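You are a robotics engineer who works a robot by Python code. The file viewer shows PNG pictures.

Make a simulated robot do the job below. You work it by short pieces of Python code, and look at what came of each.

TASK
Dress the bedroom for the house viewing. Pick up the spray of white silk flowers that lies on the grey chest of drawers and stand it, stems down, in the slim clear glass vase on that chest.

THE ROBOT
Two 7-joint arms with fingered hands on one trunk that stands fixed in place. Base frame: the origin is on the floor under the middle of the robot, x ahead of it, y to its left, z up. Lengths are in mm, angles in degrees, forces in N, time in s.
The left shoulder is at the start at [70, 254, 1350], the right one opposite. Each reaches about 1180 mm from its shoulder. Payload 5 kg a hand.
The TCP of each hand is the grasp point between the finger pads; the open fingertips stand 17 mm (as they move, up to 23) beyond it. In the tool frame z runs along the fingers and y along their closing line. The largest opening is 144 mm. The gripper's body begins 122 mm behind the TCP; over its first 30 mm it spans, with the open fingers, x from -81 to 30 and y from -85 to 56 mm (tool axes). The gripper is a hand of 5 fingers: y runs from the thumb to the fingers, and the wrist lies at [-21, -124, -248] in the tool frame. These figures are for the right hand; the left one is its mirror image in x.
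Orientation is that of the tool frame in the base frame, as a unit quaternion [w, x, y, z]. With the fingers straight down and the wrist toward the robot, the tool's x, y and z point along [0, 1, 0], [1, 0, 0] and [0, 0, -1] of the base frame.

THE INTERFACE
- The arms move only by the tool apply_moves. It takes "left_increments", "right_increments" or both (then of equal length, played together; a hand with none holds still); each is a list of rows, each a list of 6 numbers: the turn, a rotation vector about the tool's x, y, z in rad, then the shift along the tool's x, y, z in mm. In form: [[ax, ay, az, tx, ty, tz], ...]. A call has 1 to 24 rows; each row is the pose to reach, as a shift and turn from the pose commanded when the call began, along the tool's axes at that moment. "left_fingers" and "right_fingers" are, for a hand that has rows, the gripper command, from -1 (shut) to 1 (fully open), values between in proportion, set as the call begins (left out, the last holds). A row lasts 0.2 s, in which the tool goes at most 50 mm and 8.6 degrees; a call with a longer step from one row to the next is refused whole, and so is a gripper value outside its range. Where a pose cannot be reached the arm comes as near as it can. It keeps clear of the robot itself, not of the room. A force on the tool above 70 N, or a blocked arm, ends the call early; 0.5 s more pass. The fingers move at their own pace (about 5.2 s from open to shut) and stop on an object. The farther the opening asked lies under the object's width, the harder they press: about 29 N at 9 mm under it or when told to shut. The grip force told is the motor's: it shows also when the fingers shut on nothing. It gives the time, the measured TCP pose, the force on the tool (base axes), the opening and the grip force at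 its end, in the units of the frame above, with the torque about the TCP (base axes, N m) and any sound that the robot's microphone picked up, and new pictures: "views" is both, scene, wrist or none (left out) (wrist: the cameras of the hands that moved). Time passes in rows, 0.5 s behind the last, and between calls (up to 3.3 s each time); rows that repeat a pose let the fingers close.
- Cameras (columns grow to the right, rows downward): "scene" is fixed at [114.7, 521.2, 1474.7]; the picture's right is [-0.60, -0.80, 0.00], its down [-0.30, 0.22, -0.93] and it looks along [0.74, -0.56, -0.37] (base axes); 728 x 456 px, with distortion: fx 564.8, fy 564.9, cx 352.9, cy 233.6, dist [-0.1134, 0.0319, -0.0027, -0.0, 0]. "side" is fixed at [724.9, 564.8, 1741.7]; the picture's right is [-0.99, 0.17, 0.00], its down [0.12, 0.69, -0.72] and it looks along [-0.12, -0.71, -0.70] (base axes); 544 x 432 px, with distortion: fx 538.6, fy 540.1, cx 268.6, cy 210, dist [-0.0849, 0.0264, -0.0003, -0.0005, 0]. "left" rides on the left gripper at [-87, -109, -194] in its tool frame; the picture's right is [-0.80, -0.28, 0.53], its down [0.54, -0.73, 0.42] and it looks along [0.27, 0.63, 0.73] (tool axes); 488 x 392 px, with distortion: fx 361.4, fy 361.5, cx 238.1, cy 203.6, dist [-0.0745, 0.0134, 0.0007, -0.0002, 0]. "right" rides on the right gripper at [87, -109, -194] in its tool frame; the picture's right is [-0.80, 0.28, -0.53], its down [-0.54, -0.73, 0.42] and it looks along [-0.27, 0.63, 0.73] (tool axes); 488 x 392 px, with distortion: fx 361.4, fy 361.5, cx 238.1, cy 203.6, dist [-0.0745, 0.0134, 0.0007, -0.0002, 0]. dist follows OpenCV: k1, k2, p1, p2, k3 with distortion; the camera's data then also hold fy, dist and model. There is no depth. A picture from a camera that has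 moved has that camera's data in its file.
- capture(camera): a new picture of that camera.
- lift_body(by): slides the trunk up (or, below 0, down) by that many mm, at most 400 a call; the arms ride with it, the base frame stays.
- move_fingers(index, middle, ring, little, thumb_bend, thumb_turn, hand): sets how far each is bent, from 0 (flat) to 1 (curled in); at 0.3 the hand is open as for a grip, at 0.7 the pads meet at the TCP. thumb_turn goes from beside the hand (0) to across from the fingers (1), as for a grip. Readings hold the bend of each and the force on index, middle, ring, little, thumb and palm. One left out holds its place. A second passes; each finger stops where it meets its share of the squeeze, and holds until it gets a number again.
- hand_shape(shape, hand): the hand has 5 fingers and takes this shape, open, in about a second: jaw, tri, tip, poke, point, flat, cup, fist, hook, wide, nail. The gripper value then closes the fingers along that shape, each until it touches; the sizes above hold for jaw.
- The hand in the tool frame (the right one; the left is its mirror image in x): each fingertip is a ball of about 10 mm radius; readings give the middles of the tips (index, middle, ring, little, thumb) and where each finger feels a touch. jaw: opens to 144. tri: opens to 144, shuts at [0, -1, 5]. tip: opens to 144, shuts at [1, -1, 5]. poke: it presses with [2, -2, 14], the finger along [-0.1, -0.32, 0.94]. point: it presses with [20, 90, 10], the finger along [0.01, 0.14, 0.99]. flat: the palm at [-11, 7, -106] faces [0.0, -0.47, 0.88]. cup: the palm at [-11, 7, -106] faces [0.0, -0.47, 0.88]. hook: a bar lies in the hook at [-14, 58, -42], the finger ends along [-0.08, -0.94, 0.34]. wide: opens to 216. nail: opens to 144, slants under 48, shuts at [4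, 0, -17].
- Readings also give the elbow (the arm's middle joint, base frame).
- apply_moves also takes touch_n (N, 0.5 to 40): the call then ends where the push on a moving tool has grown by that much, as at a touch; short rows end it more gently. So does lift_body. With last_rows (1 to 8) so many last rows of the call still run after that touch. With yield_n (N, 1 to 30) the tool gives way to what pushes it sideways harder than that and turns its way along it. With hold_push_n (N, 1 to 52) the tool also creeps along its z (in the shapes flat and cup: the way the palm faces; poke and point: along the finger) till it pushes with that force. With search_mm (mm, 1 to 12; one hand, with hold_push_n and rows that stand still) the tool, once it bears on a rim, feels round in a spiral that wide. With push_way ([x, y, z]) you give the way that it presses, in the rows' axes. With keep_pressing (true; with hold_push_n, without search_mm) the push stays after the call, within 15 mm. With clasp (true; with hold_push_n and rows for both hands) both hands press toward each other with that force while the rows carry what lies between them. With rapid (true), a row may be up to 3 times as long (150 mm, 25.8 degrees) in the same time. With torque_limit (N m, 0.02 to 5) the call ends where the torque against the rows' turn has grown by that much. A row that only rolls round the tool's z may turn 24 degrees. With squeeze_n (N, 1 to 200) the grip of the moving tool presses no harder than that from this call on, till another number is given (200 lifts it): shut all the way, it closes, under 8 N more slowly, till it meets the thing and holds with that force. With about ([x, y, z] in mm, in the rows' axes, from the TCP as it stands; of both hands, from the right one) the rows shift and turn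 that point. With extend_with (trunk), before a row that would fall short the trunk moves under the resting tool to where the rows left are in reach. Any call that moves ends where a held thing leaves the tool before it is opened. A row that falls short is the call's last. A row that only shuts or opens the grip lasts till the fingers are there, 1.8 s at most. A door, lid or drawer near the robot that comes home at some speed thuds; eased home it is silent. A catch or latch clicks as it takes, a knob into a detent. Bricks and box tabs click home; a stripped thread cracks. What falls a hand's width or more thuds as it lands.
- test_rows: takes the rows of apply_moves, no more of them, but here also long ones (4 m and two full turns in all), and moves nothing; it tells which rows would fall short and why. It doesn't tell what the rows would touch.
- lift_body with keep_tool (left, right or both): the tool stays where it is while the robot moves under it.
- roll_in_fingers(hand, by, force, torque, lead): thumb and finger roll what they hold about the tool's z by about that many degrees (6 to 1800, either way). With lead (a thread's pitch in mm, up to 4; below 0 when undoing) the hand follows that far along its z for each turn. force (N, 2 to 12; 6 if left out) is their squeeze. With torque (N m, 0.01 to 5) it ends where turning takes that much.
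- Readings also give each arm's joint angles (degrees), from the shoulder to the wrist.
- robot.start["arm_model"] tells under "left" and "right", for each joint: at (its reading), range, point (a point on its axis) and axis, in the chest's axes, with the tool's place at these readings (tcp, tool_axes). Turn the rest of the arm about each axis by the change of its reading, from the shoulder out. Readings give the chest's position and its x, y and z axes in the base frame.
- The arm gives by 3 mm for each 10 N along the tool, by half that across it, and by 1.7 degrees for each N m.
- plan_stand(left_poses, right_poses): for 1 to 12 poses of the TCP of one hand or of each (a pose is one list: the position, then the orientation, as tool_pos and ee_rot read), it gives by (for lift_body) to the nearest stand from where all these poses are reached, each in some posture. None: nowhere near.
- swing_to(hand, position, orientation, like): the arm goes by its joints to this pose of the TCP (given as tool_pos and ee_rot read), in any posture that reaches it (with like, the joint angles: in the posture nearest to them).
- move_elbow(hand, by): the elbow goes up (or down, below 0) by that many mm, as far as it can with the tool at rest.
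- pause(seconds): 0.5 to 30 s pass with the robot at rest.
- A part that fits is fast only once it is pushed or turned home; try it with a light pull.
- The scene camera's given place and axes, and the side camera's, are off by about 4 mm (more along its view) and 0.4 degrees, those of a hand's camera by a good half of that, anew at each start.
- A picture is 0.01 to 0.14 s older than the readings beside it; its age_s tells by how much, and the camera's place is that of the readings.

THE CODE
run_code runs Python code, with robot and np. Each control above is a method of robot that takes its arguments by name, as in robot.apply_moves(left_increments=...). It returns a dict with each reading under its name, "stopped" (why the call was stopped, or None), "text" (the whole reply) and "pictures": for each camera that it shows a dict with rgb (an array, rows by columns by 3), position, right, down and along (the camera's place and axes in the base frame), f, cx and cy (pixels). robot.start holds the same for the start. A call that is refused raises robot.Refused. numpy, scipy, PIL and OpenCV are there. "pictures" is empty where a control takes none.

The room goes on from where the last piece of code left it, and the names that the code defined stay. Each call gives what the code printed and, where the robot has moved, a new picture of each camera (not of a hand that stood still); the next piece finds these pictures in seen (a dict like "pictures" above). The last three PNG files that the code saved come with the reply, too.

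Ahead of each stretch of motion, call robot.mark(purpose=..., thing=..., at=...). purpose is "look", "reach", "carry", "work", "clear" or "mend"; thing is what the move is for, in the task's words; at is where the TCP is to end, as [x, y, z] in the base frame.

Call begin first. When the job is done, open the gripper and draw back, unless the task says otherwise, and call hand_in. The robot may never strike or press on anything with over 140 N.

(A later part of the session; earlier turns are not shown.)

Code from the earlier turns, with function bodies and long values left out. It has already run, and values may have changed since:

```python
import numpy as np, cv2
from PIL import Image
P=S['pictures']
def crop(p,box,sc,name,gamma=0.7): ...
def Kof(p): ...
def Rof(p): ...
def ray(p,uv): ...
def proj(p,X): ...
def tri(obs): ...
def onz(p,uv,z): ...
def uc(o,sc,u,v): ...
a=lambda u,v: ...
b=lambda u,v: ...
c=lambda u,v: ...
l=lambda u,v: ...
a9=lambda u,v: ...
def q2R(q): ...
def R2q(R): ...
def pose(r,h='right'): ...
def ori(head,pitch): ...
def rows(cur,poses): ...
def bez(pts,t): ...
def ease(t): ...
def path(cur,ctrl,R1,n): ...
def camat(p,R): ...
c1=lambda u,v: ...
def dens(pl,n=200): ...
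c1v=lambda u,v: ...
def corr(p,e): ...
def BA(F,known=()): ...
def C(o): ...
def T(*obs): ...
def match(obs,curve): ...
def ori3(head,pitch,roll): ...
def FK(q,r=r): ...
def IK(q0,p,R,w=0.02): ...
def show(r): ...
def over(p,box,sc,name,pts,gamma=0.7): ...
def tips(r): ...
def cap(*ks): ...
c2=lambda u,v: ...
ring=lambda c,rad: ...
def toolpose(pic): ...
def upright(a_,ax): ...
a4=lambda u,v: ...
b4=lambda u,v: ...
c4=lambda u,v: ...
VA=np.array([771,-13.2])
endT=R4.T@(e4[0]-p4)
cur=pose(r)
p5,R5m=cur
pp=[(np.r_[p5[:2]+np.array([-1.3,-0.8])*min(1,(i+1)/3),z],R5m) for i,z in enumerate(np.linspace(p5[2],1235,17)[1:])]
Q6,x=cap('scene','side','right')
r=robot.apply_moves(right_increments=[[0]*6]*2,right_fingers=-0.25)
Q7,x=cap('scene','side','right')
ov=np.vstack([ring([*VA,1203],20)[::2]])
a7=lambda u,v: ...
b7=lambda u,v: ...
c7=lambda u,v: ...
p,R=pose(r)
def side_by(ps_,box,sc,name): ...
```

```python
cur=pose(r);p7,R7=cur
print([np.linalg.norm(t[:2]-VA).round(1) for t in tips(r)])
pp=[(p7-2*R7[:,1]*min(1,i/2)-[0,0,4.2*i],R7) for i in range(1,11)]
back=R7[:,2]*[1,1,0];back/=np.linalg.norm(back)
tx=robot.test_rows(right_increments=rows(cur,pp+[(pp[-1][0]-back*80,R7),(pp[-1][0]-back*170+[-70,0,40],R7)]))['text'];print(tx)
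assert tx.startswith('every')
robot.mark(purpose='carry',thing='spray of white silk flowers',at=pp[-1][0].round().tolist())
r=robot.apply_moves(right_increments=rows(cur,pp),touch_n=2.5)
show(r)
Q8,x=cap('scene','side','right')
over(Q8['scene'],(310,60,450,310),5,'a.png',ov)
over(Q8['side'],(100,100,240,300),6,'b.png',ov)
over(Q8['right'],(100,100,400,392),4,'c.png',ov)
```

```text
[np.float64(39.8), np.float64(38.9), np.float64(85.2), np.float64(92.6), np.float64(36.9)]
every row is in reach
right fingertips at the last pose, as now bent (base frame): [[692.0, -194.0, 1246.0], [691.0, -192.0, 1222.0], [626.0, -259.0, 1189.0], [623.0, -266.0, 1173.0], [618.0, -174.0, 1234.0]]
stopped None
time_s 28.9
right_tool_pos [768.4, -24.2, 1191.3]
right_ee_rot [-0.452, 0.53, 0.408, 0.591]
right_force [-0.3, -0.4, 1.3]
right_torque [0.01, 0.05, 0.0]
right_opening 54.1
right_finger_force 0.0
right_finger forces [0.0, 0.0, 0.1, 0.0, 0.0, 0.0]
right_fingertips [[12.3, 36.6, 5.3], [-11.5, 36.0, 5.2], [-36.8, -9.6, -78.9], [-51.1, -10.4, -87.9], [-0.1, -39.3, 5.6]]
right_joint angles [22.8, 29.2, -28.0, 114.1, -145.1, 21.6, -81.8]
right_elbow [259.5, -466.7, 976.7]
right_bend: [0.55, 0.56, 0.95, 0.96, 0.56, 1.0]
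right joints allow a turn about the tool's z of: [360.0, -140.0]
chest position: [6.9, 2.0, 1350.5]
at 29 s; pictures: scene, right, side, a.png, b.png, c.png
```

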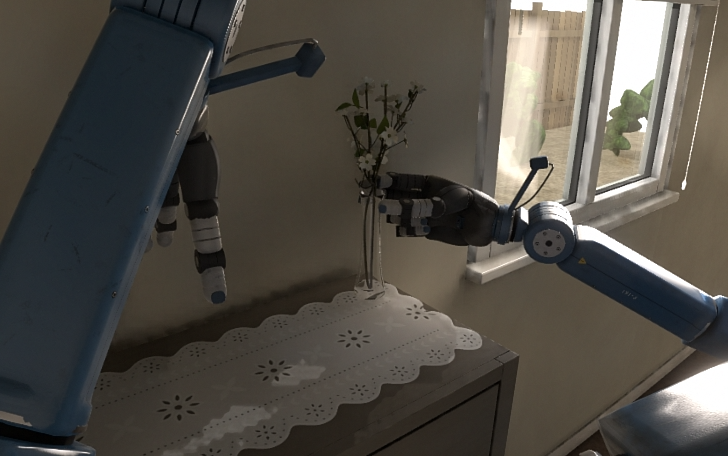

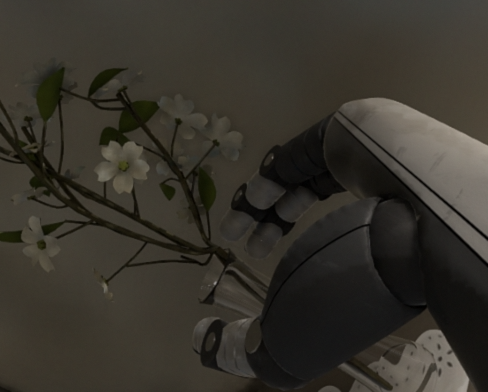

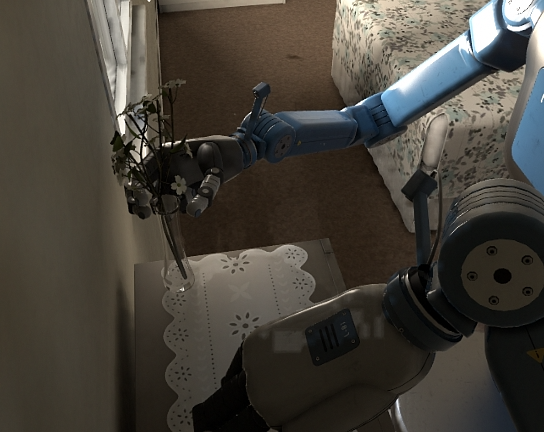

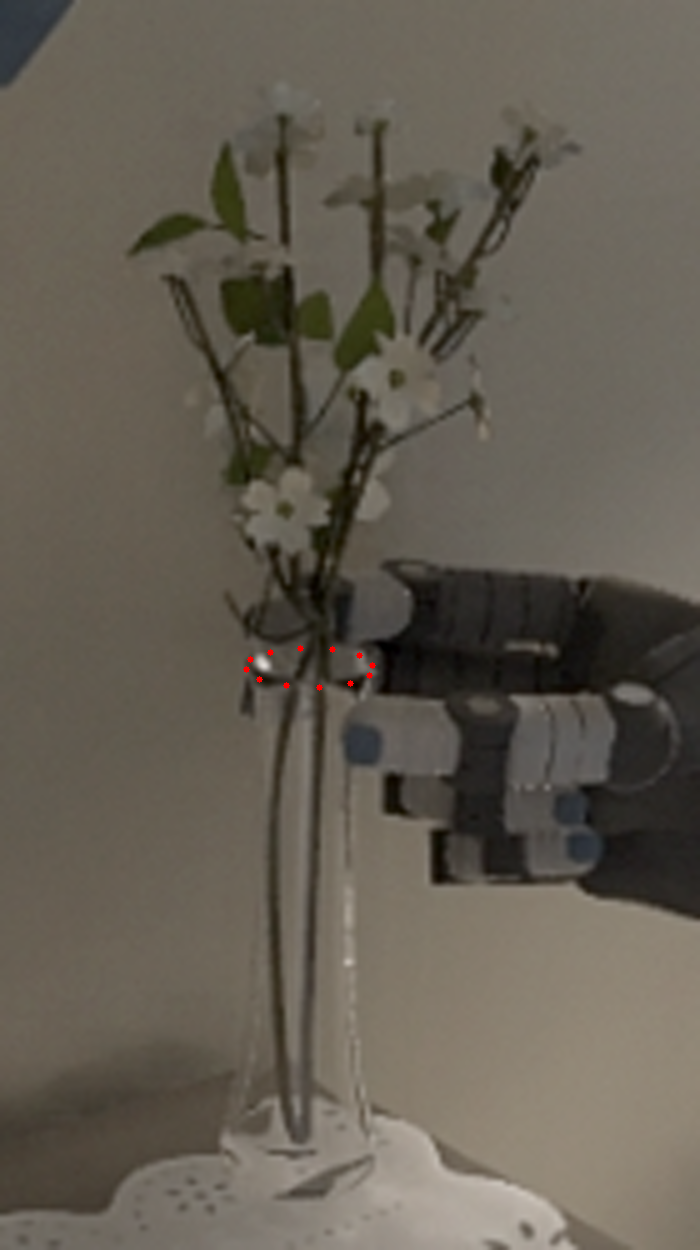

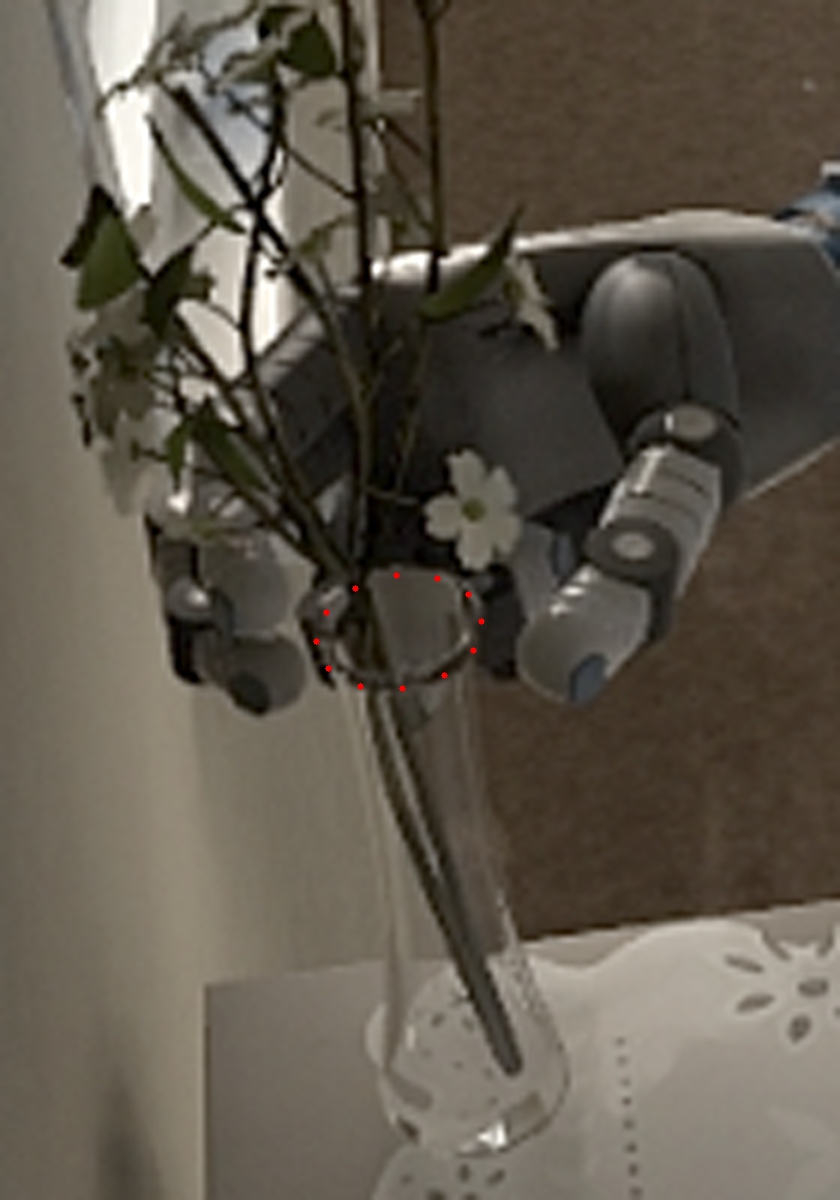

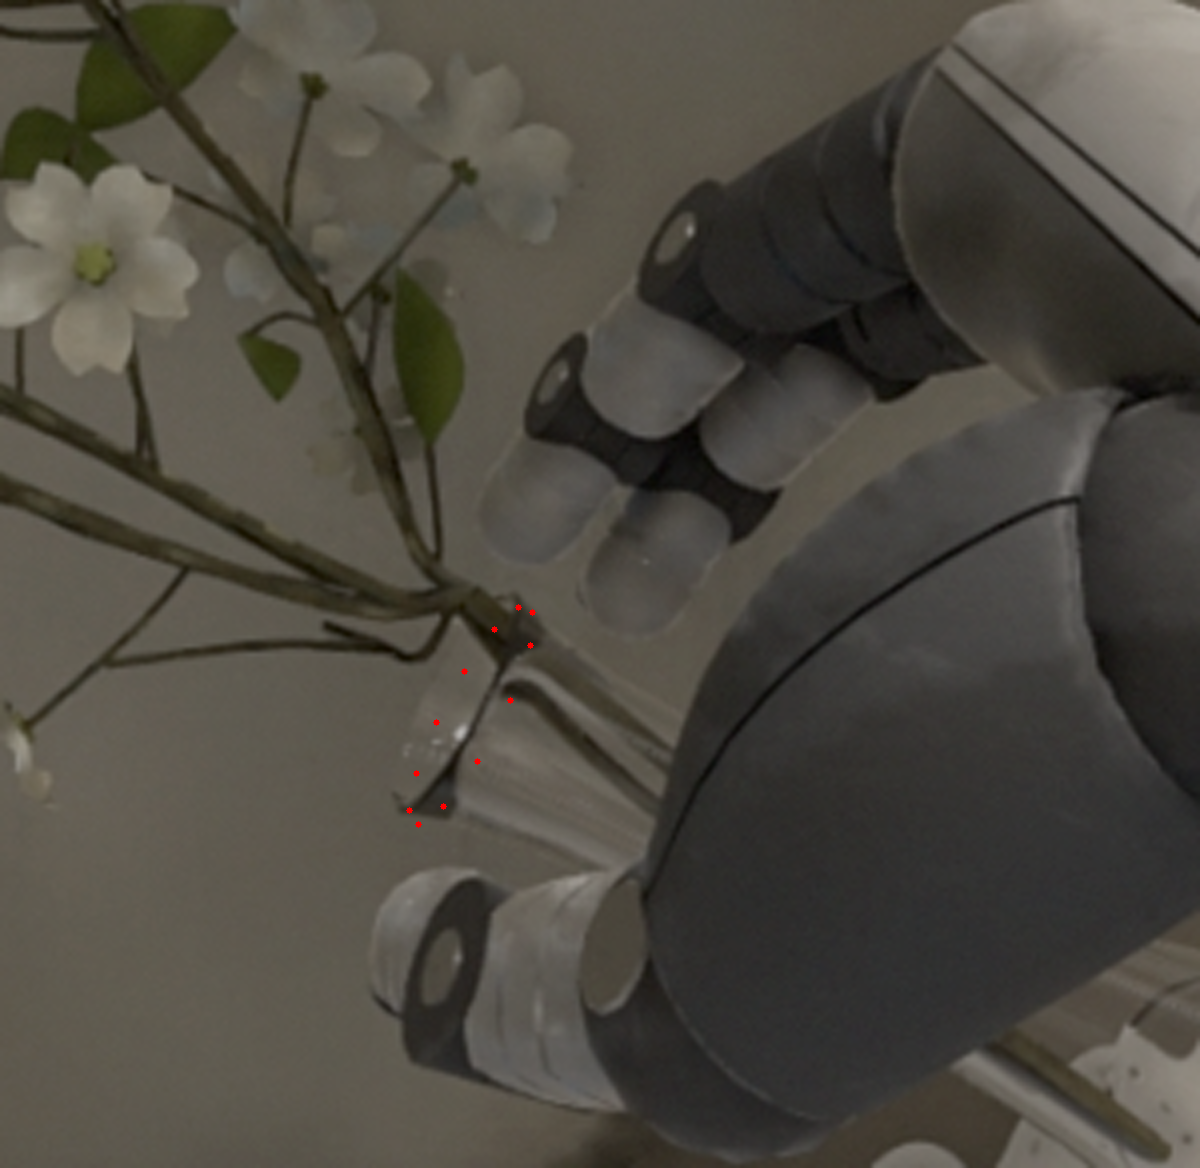

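```python
cur=pose(r);p8,R8=cur
endp=p8-back*170+[-55,0,0]
pp=path(cur,[p8-R8[:,2]*70,p8-R8[:,2]*140,endp],R8,15)
print([ (R8.T@(p-p8)).round().tolist() for p,_ in pp])
tx=robot.test_rows(right_increments=rows(cur,pp))['text'];print(tx)
assert tx.startswith('every')
robot.mark(purpose='clear',thing='spray of white silk flowers',at=endp.round().tolist())
r=robot.apply_moves(right_increments=rows(cur,pp),right_fingers=1)
show(r)
Q9,x=cap('scene','side','right')
over(Q9['scene'],(310,60,450,310),5,'a.png',ov)
side_by([P['scene'],Q8['scene'],Q9['scene']],(345,180,395,305),8,'b.png')
side_by([P['side'],Q8['side'],Q9['side']],(148,185,200,298),8,'c.png')
```

```text
[[0.0, -0.0, -8.0], [0.0, -0.0, -19.0], [0.0, -0.0, -32.0], [0.0, -1.0, -46.0], [1.0, -1.0, -62.0], [1.0, -3.0, -78.0], [2.0, -5.0, -94.0], [3.0, -8.0, -109.0], [5.0, -13.0, -125.0], [7.0, -18.0, -138.0], [9.0, -25.0, -151.0], [12.0, -32.0, -162.0], [15.0, -40.0, -171.0], [17.0, -47.0, -178.0], [20.0, -53.0, -183.0]]
every row is in reach
right fingertips at the last pose, as now bent (base frame): [[706.0, -195.0, 1206.0], [706.0, -192.0, 1182.0], [641.0, -259.0, 1149.0], [638.0, -265.0, 1133.0], [633.0, -174.0, 1194.0]]
stopped None
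time_s 32.9
right_tool_pos [670.7, -191.4, 1192.9]
right_ee_rot [-0.452, 0.53, 0.408, 0.591]
right_force [-0.3, 0.4, -0.5]
right_torque [-0.01, 0.0, 0.0]
right_opening 143.4
right_finger_force 0.1
right_finger forces [0.1, 0.0, 0.0, 0.0, 0.0, 0.0]
right_fingertips [[12.1, 81.2, 4.6], [-11.6, 81.4, 4.4], [-36.8, -9.6, -78.9], [-51.1, -10.4, -87.9], [-0.1, -82.4, 2.7]]
right_joint angles [5.5, 56.4, -17.5, 124.9, -131.3, 5.7, -79.0]
right_elbow [133.2, -637.2, 1087.6]
right_bend: [0.3, 0.3, 0.95, 0.96, 0.31, 0.97]
right joints allow a turn about the tool's z of: [360.0, -140.0]
chest position: [5.9, -0.3, 1350.4]
at 33 s; pictures: scene, right, side, a.png, b.png, c.png
```

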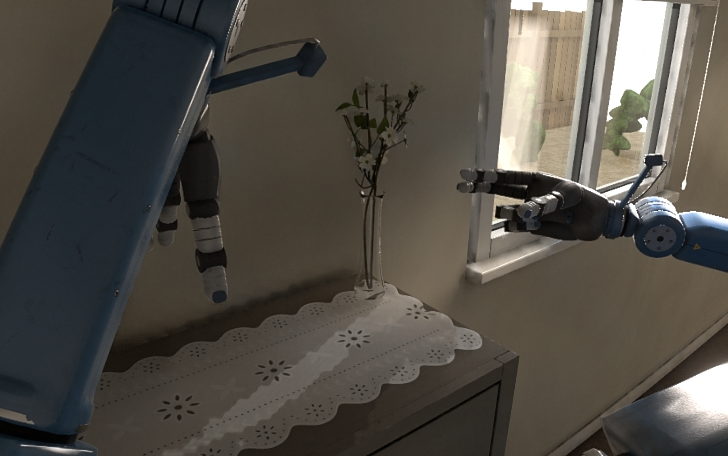

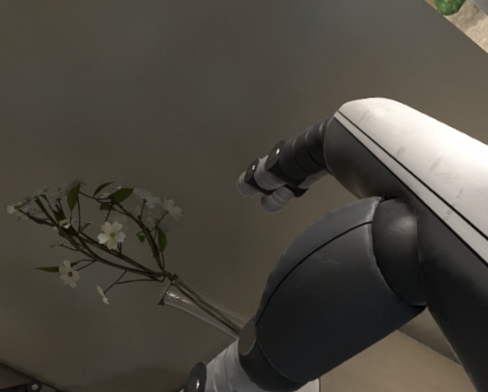

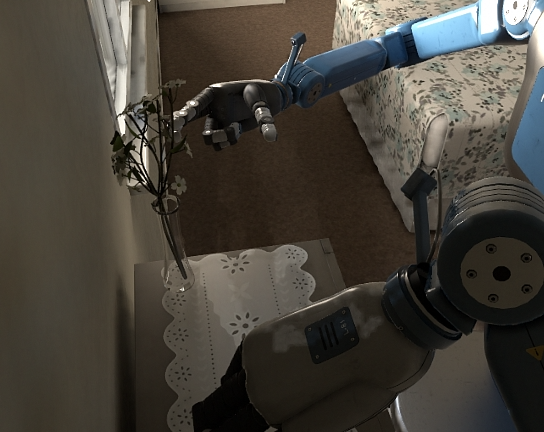

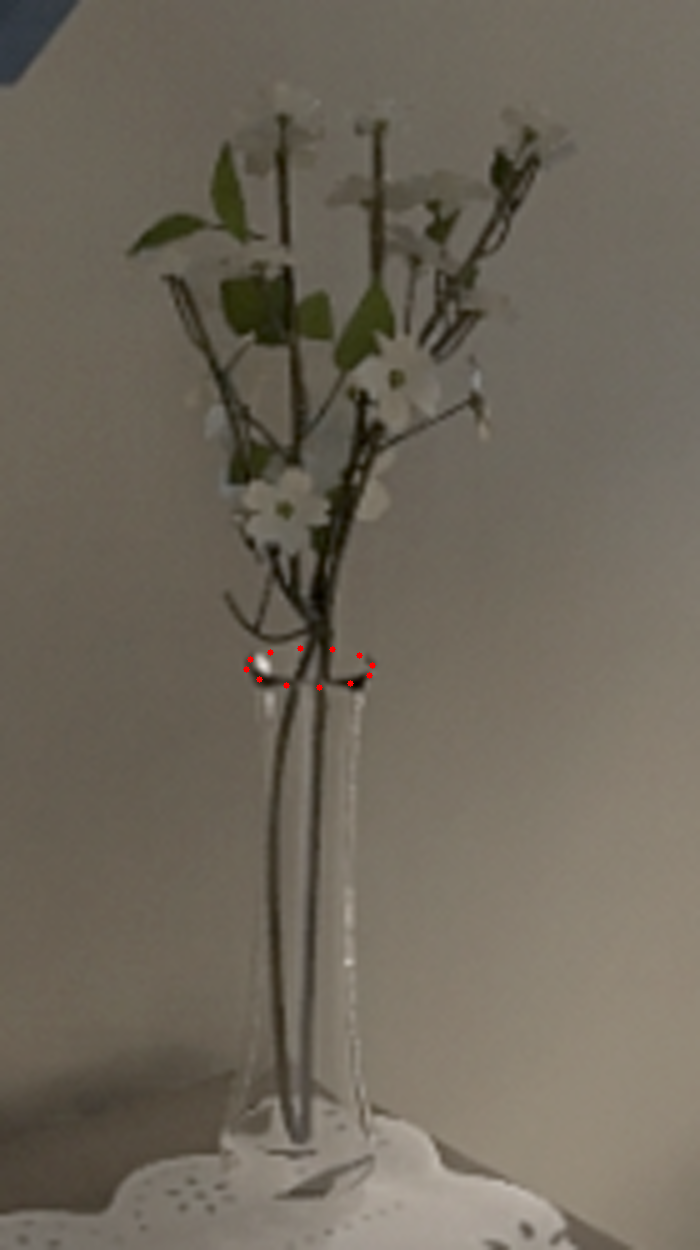

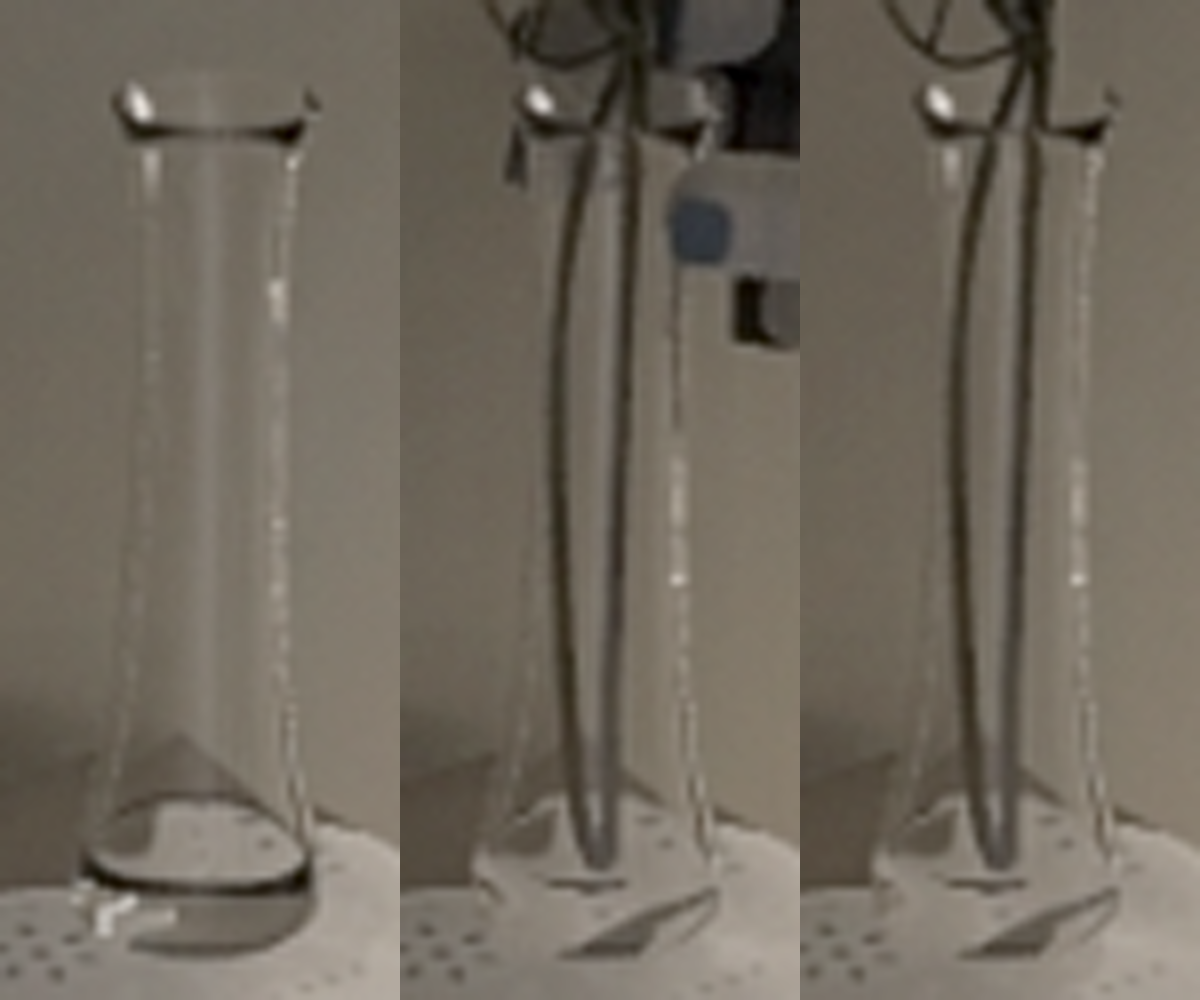

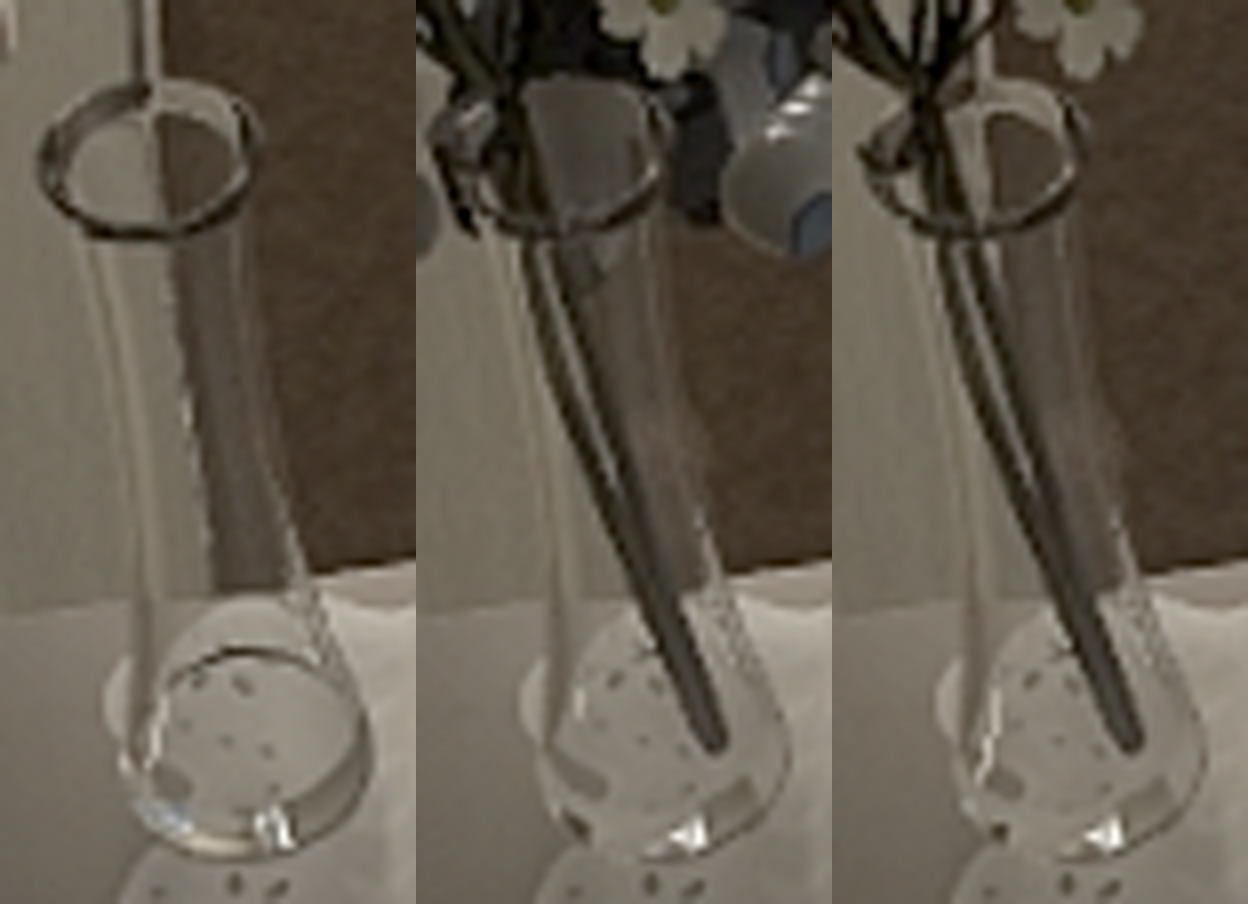

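```python
e=T((Q9['scene'],uc((345,180),8,200,858)),(Q9['side'],uc((148,185),8,298,742)));print('end',e)
print('rim',T((Q9['scene'],uc((345,180),8,217,108)),(Q9['side'],uc((148,185),8,146,157))))
print('fork',T((Q9['scene'],uc((345,180),8,232,30)),(Q9['side'],uc((148,185),8,90,100))))
```

```text
end (array([ 762.1,   -4.7, 1044. ]), [array([-0.1,  0.1]), array([ 0. , -0.2])])
rim (array([ 771.2,  -14.2, 1202.6]), [array([ 0.1, -0.1]), array([0. , 0.2])])
fork (array([ 779.3,  -22.4, 1213.5]), [array([-0.8,  0.9]), array([ 0.2, -1.3])])
at 33 s; pictures: none, as the robot has not moved
```

Request:
hand_in()

```text
Handed in.
```

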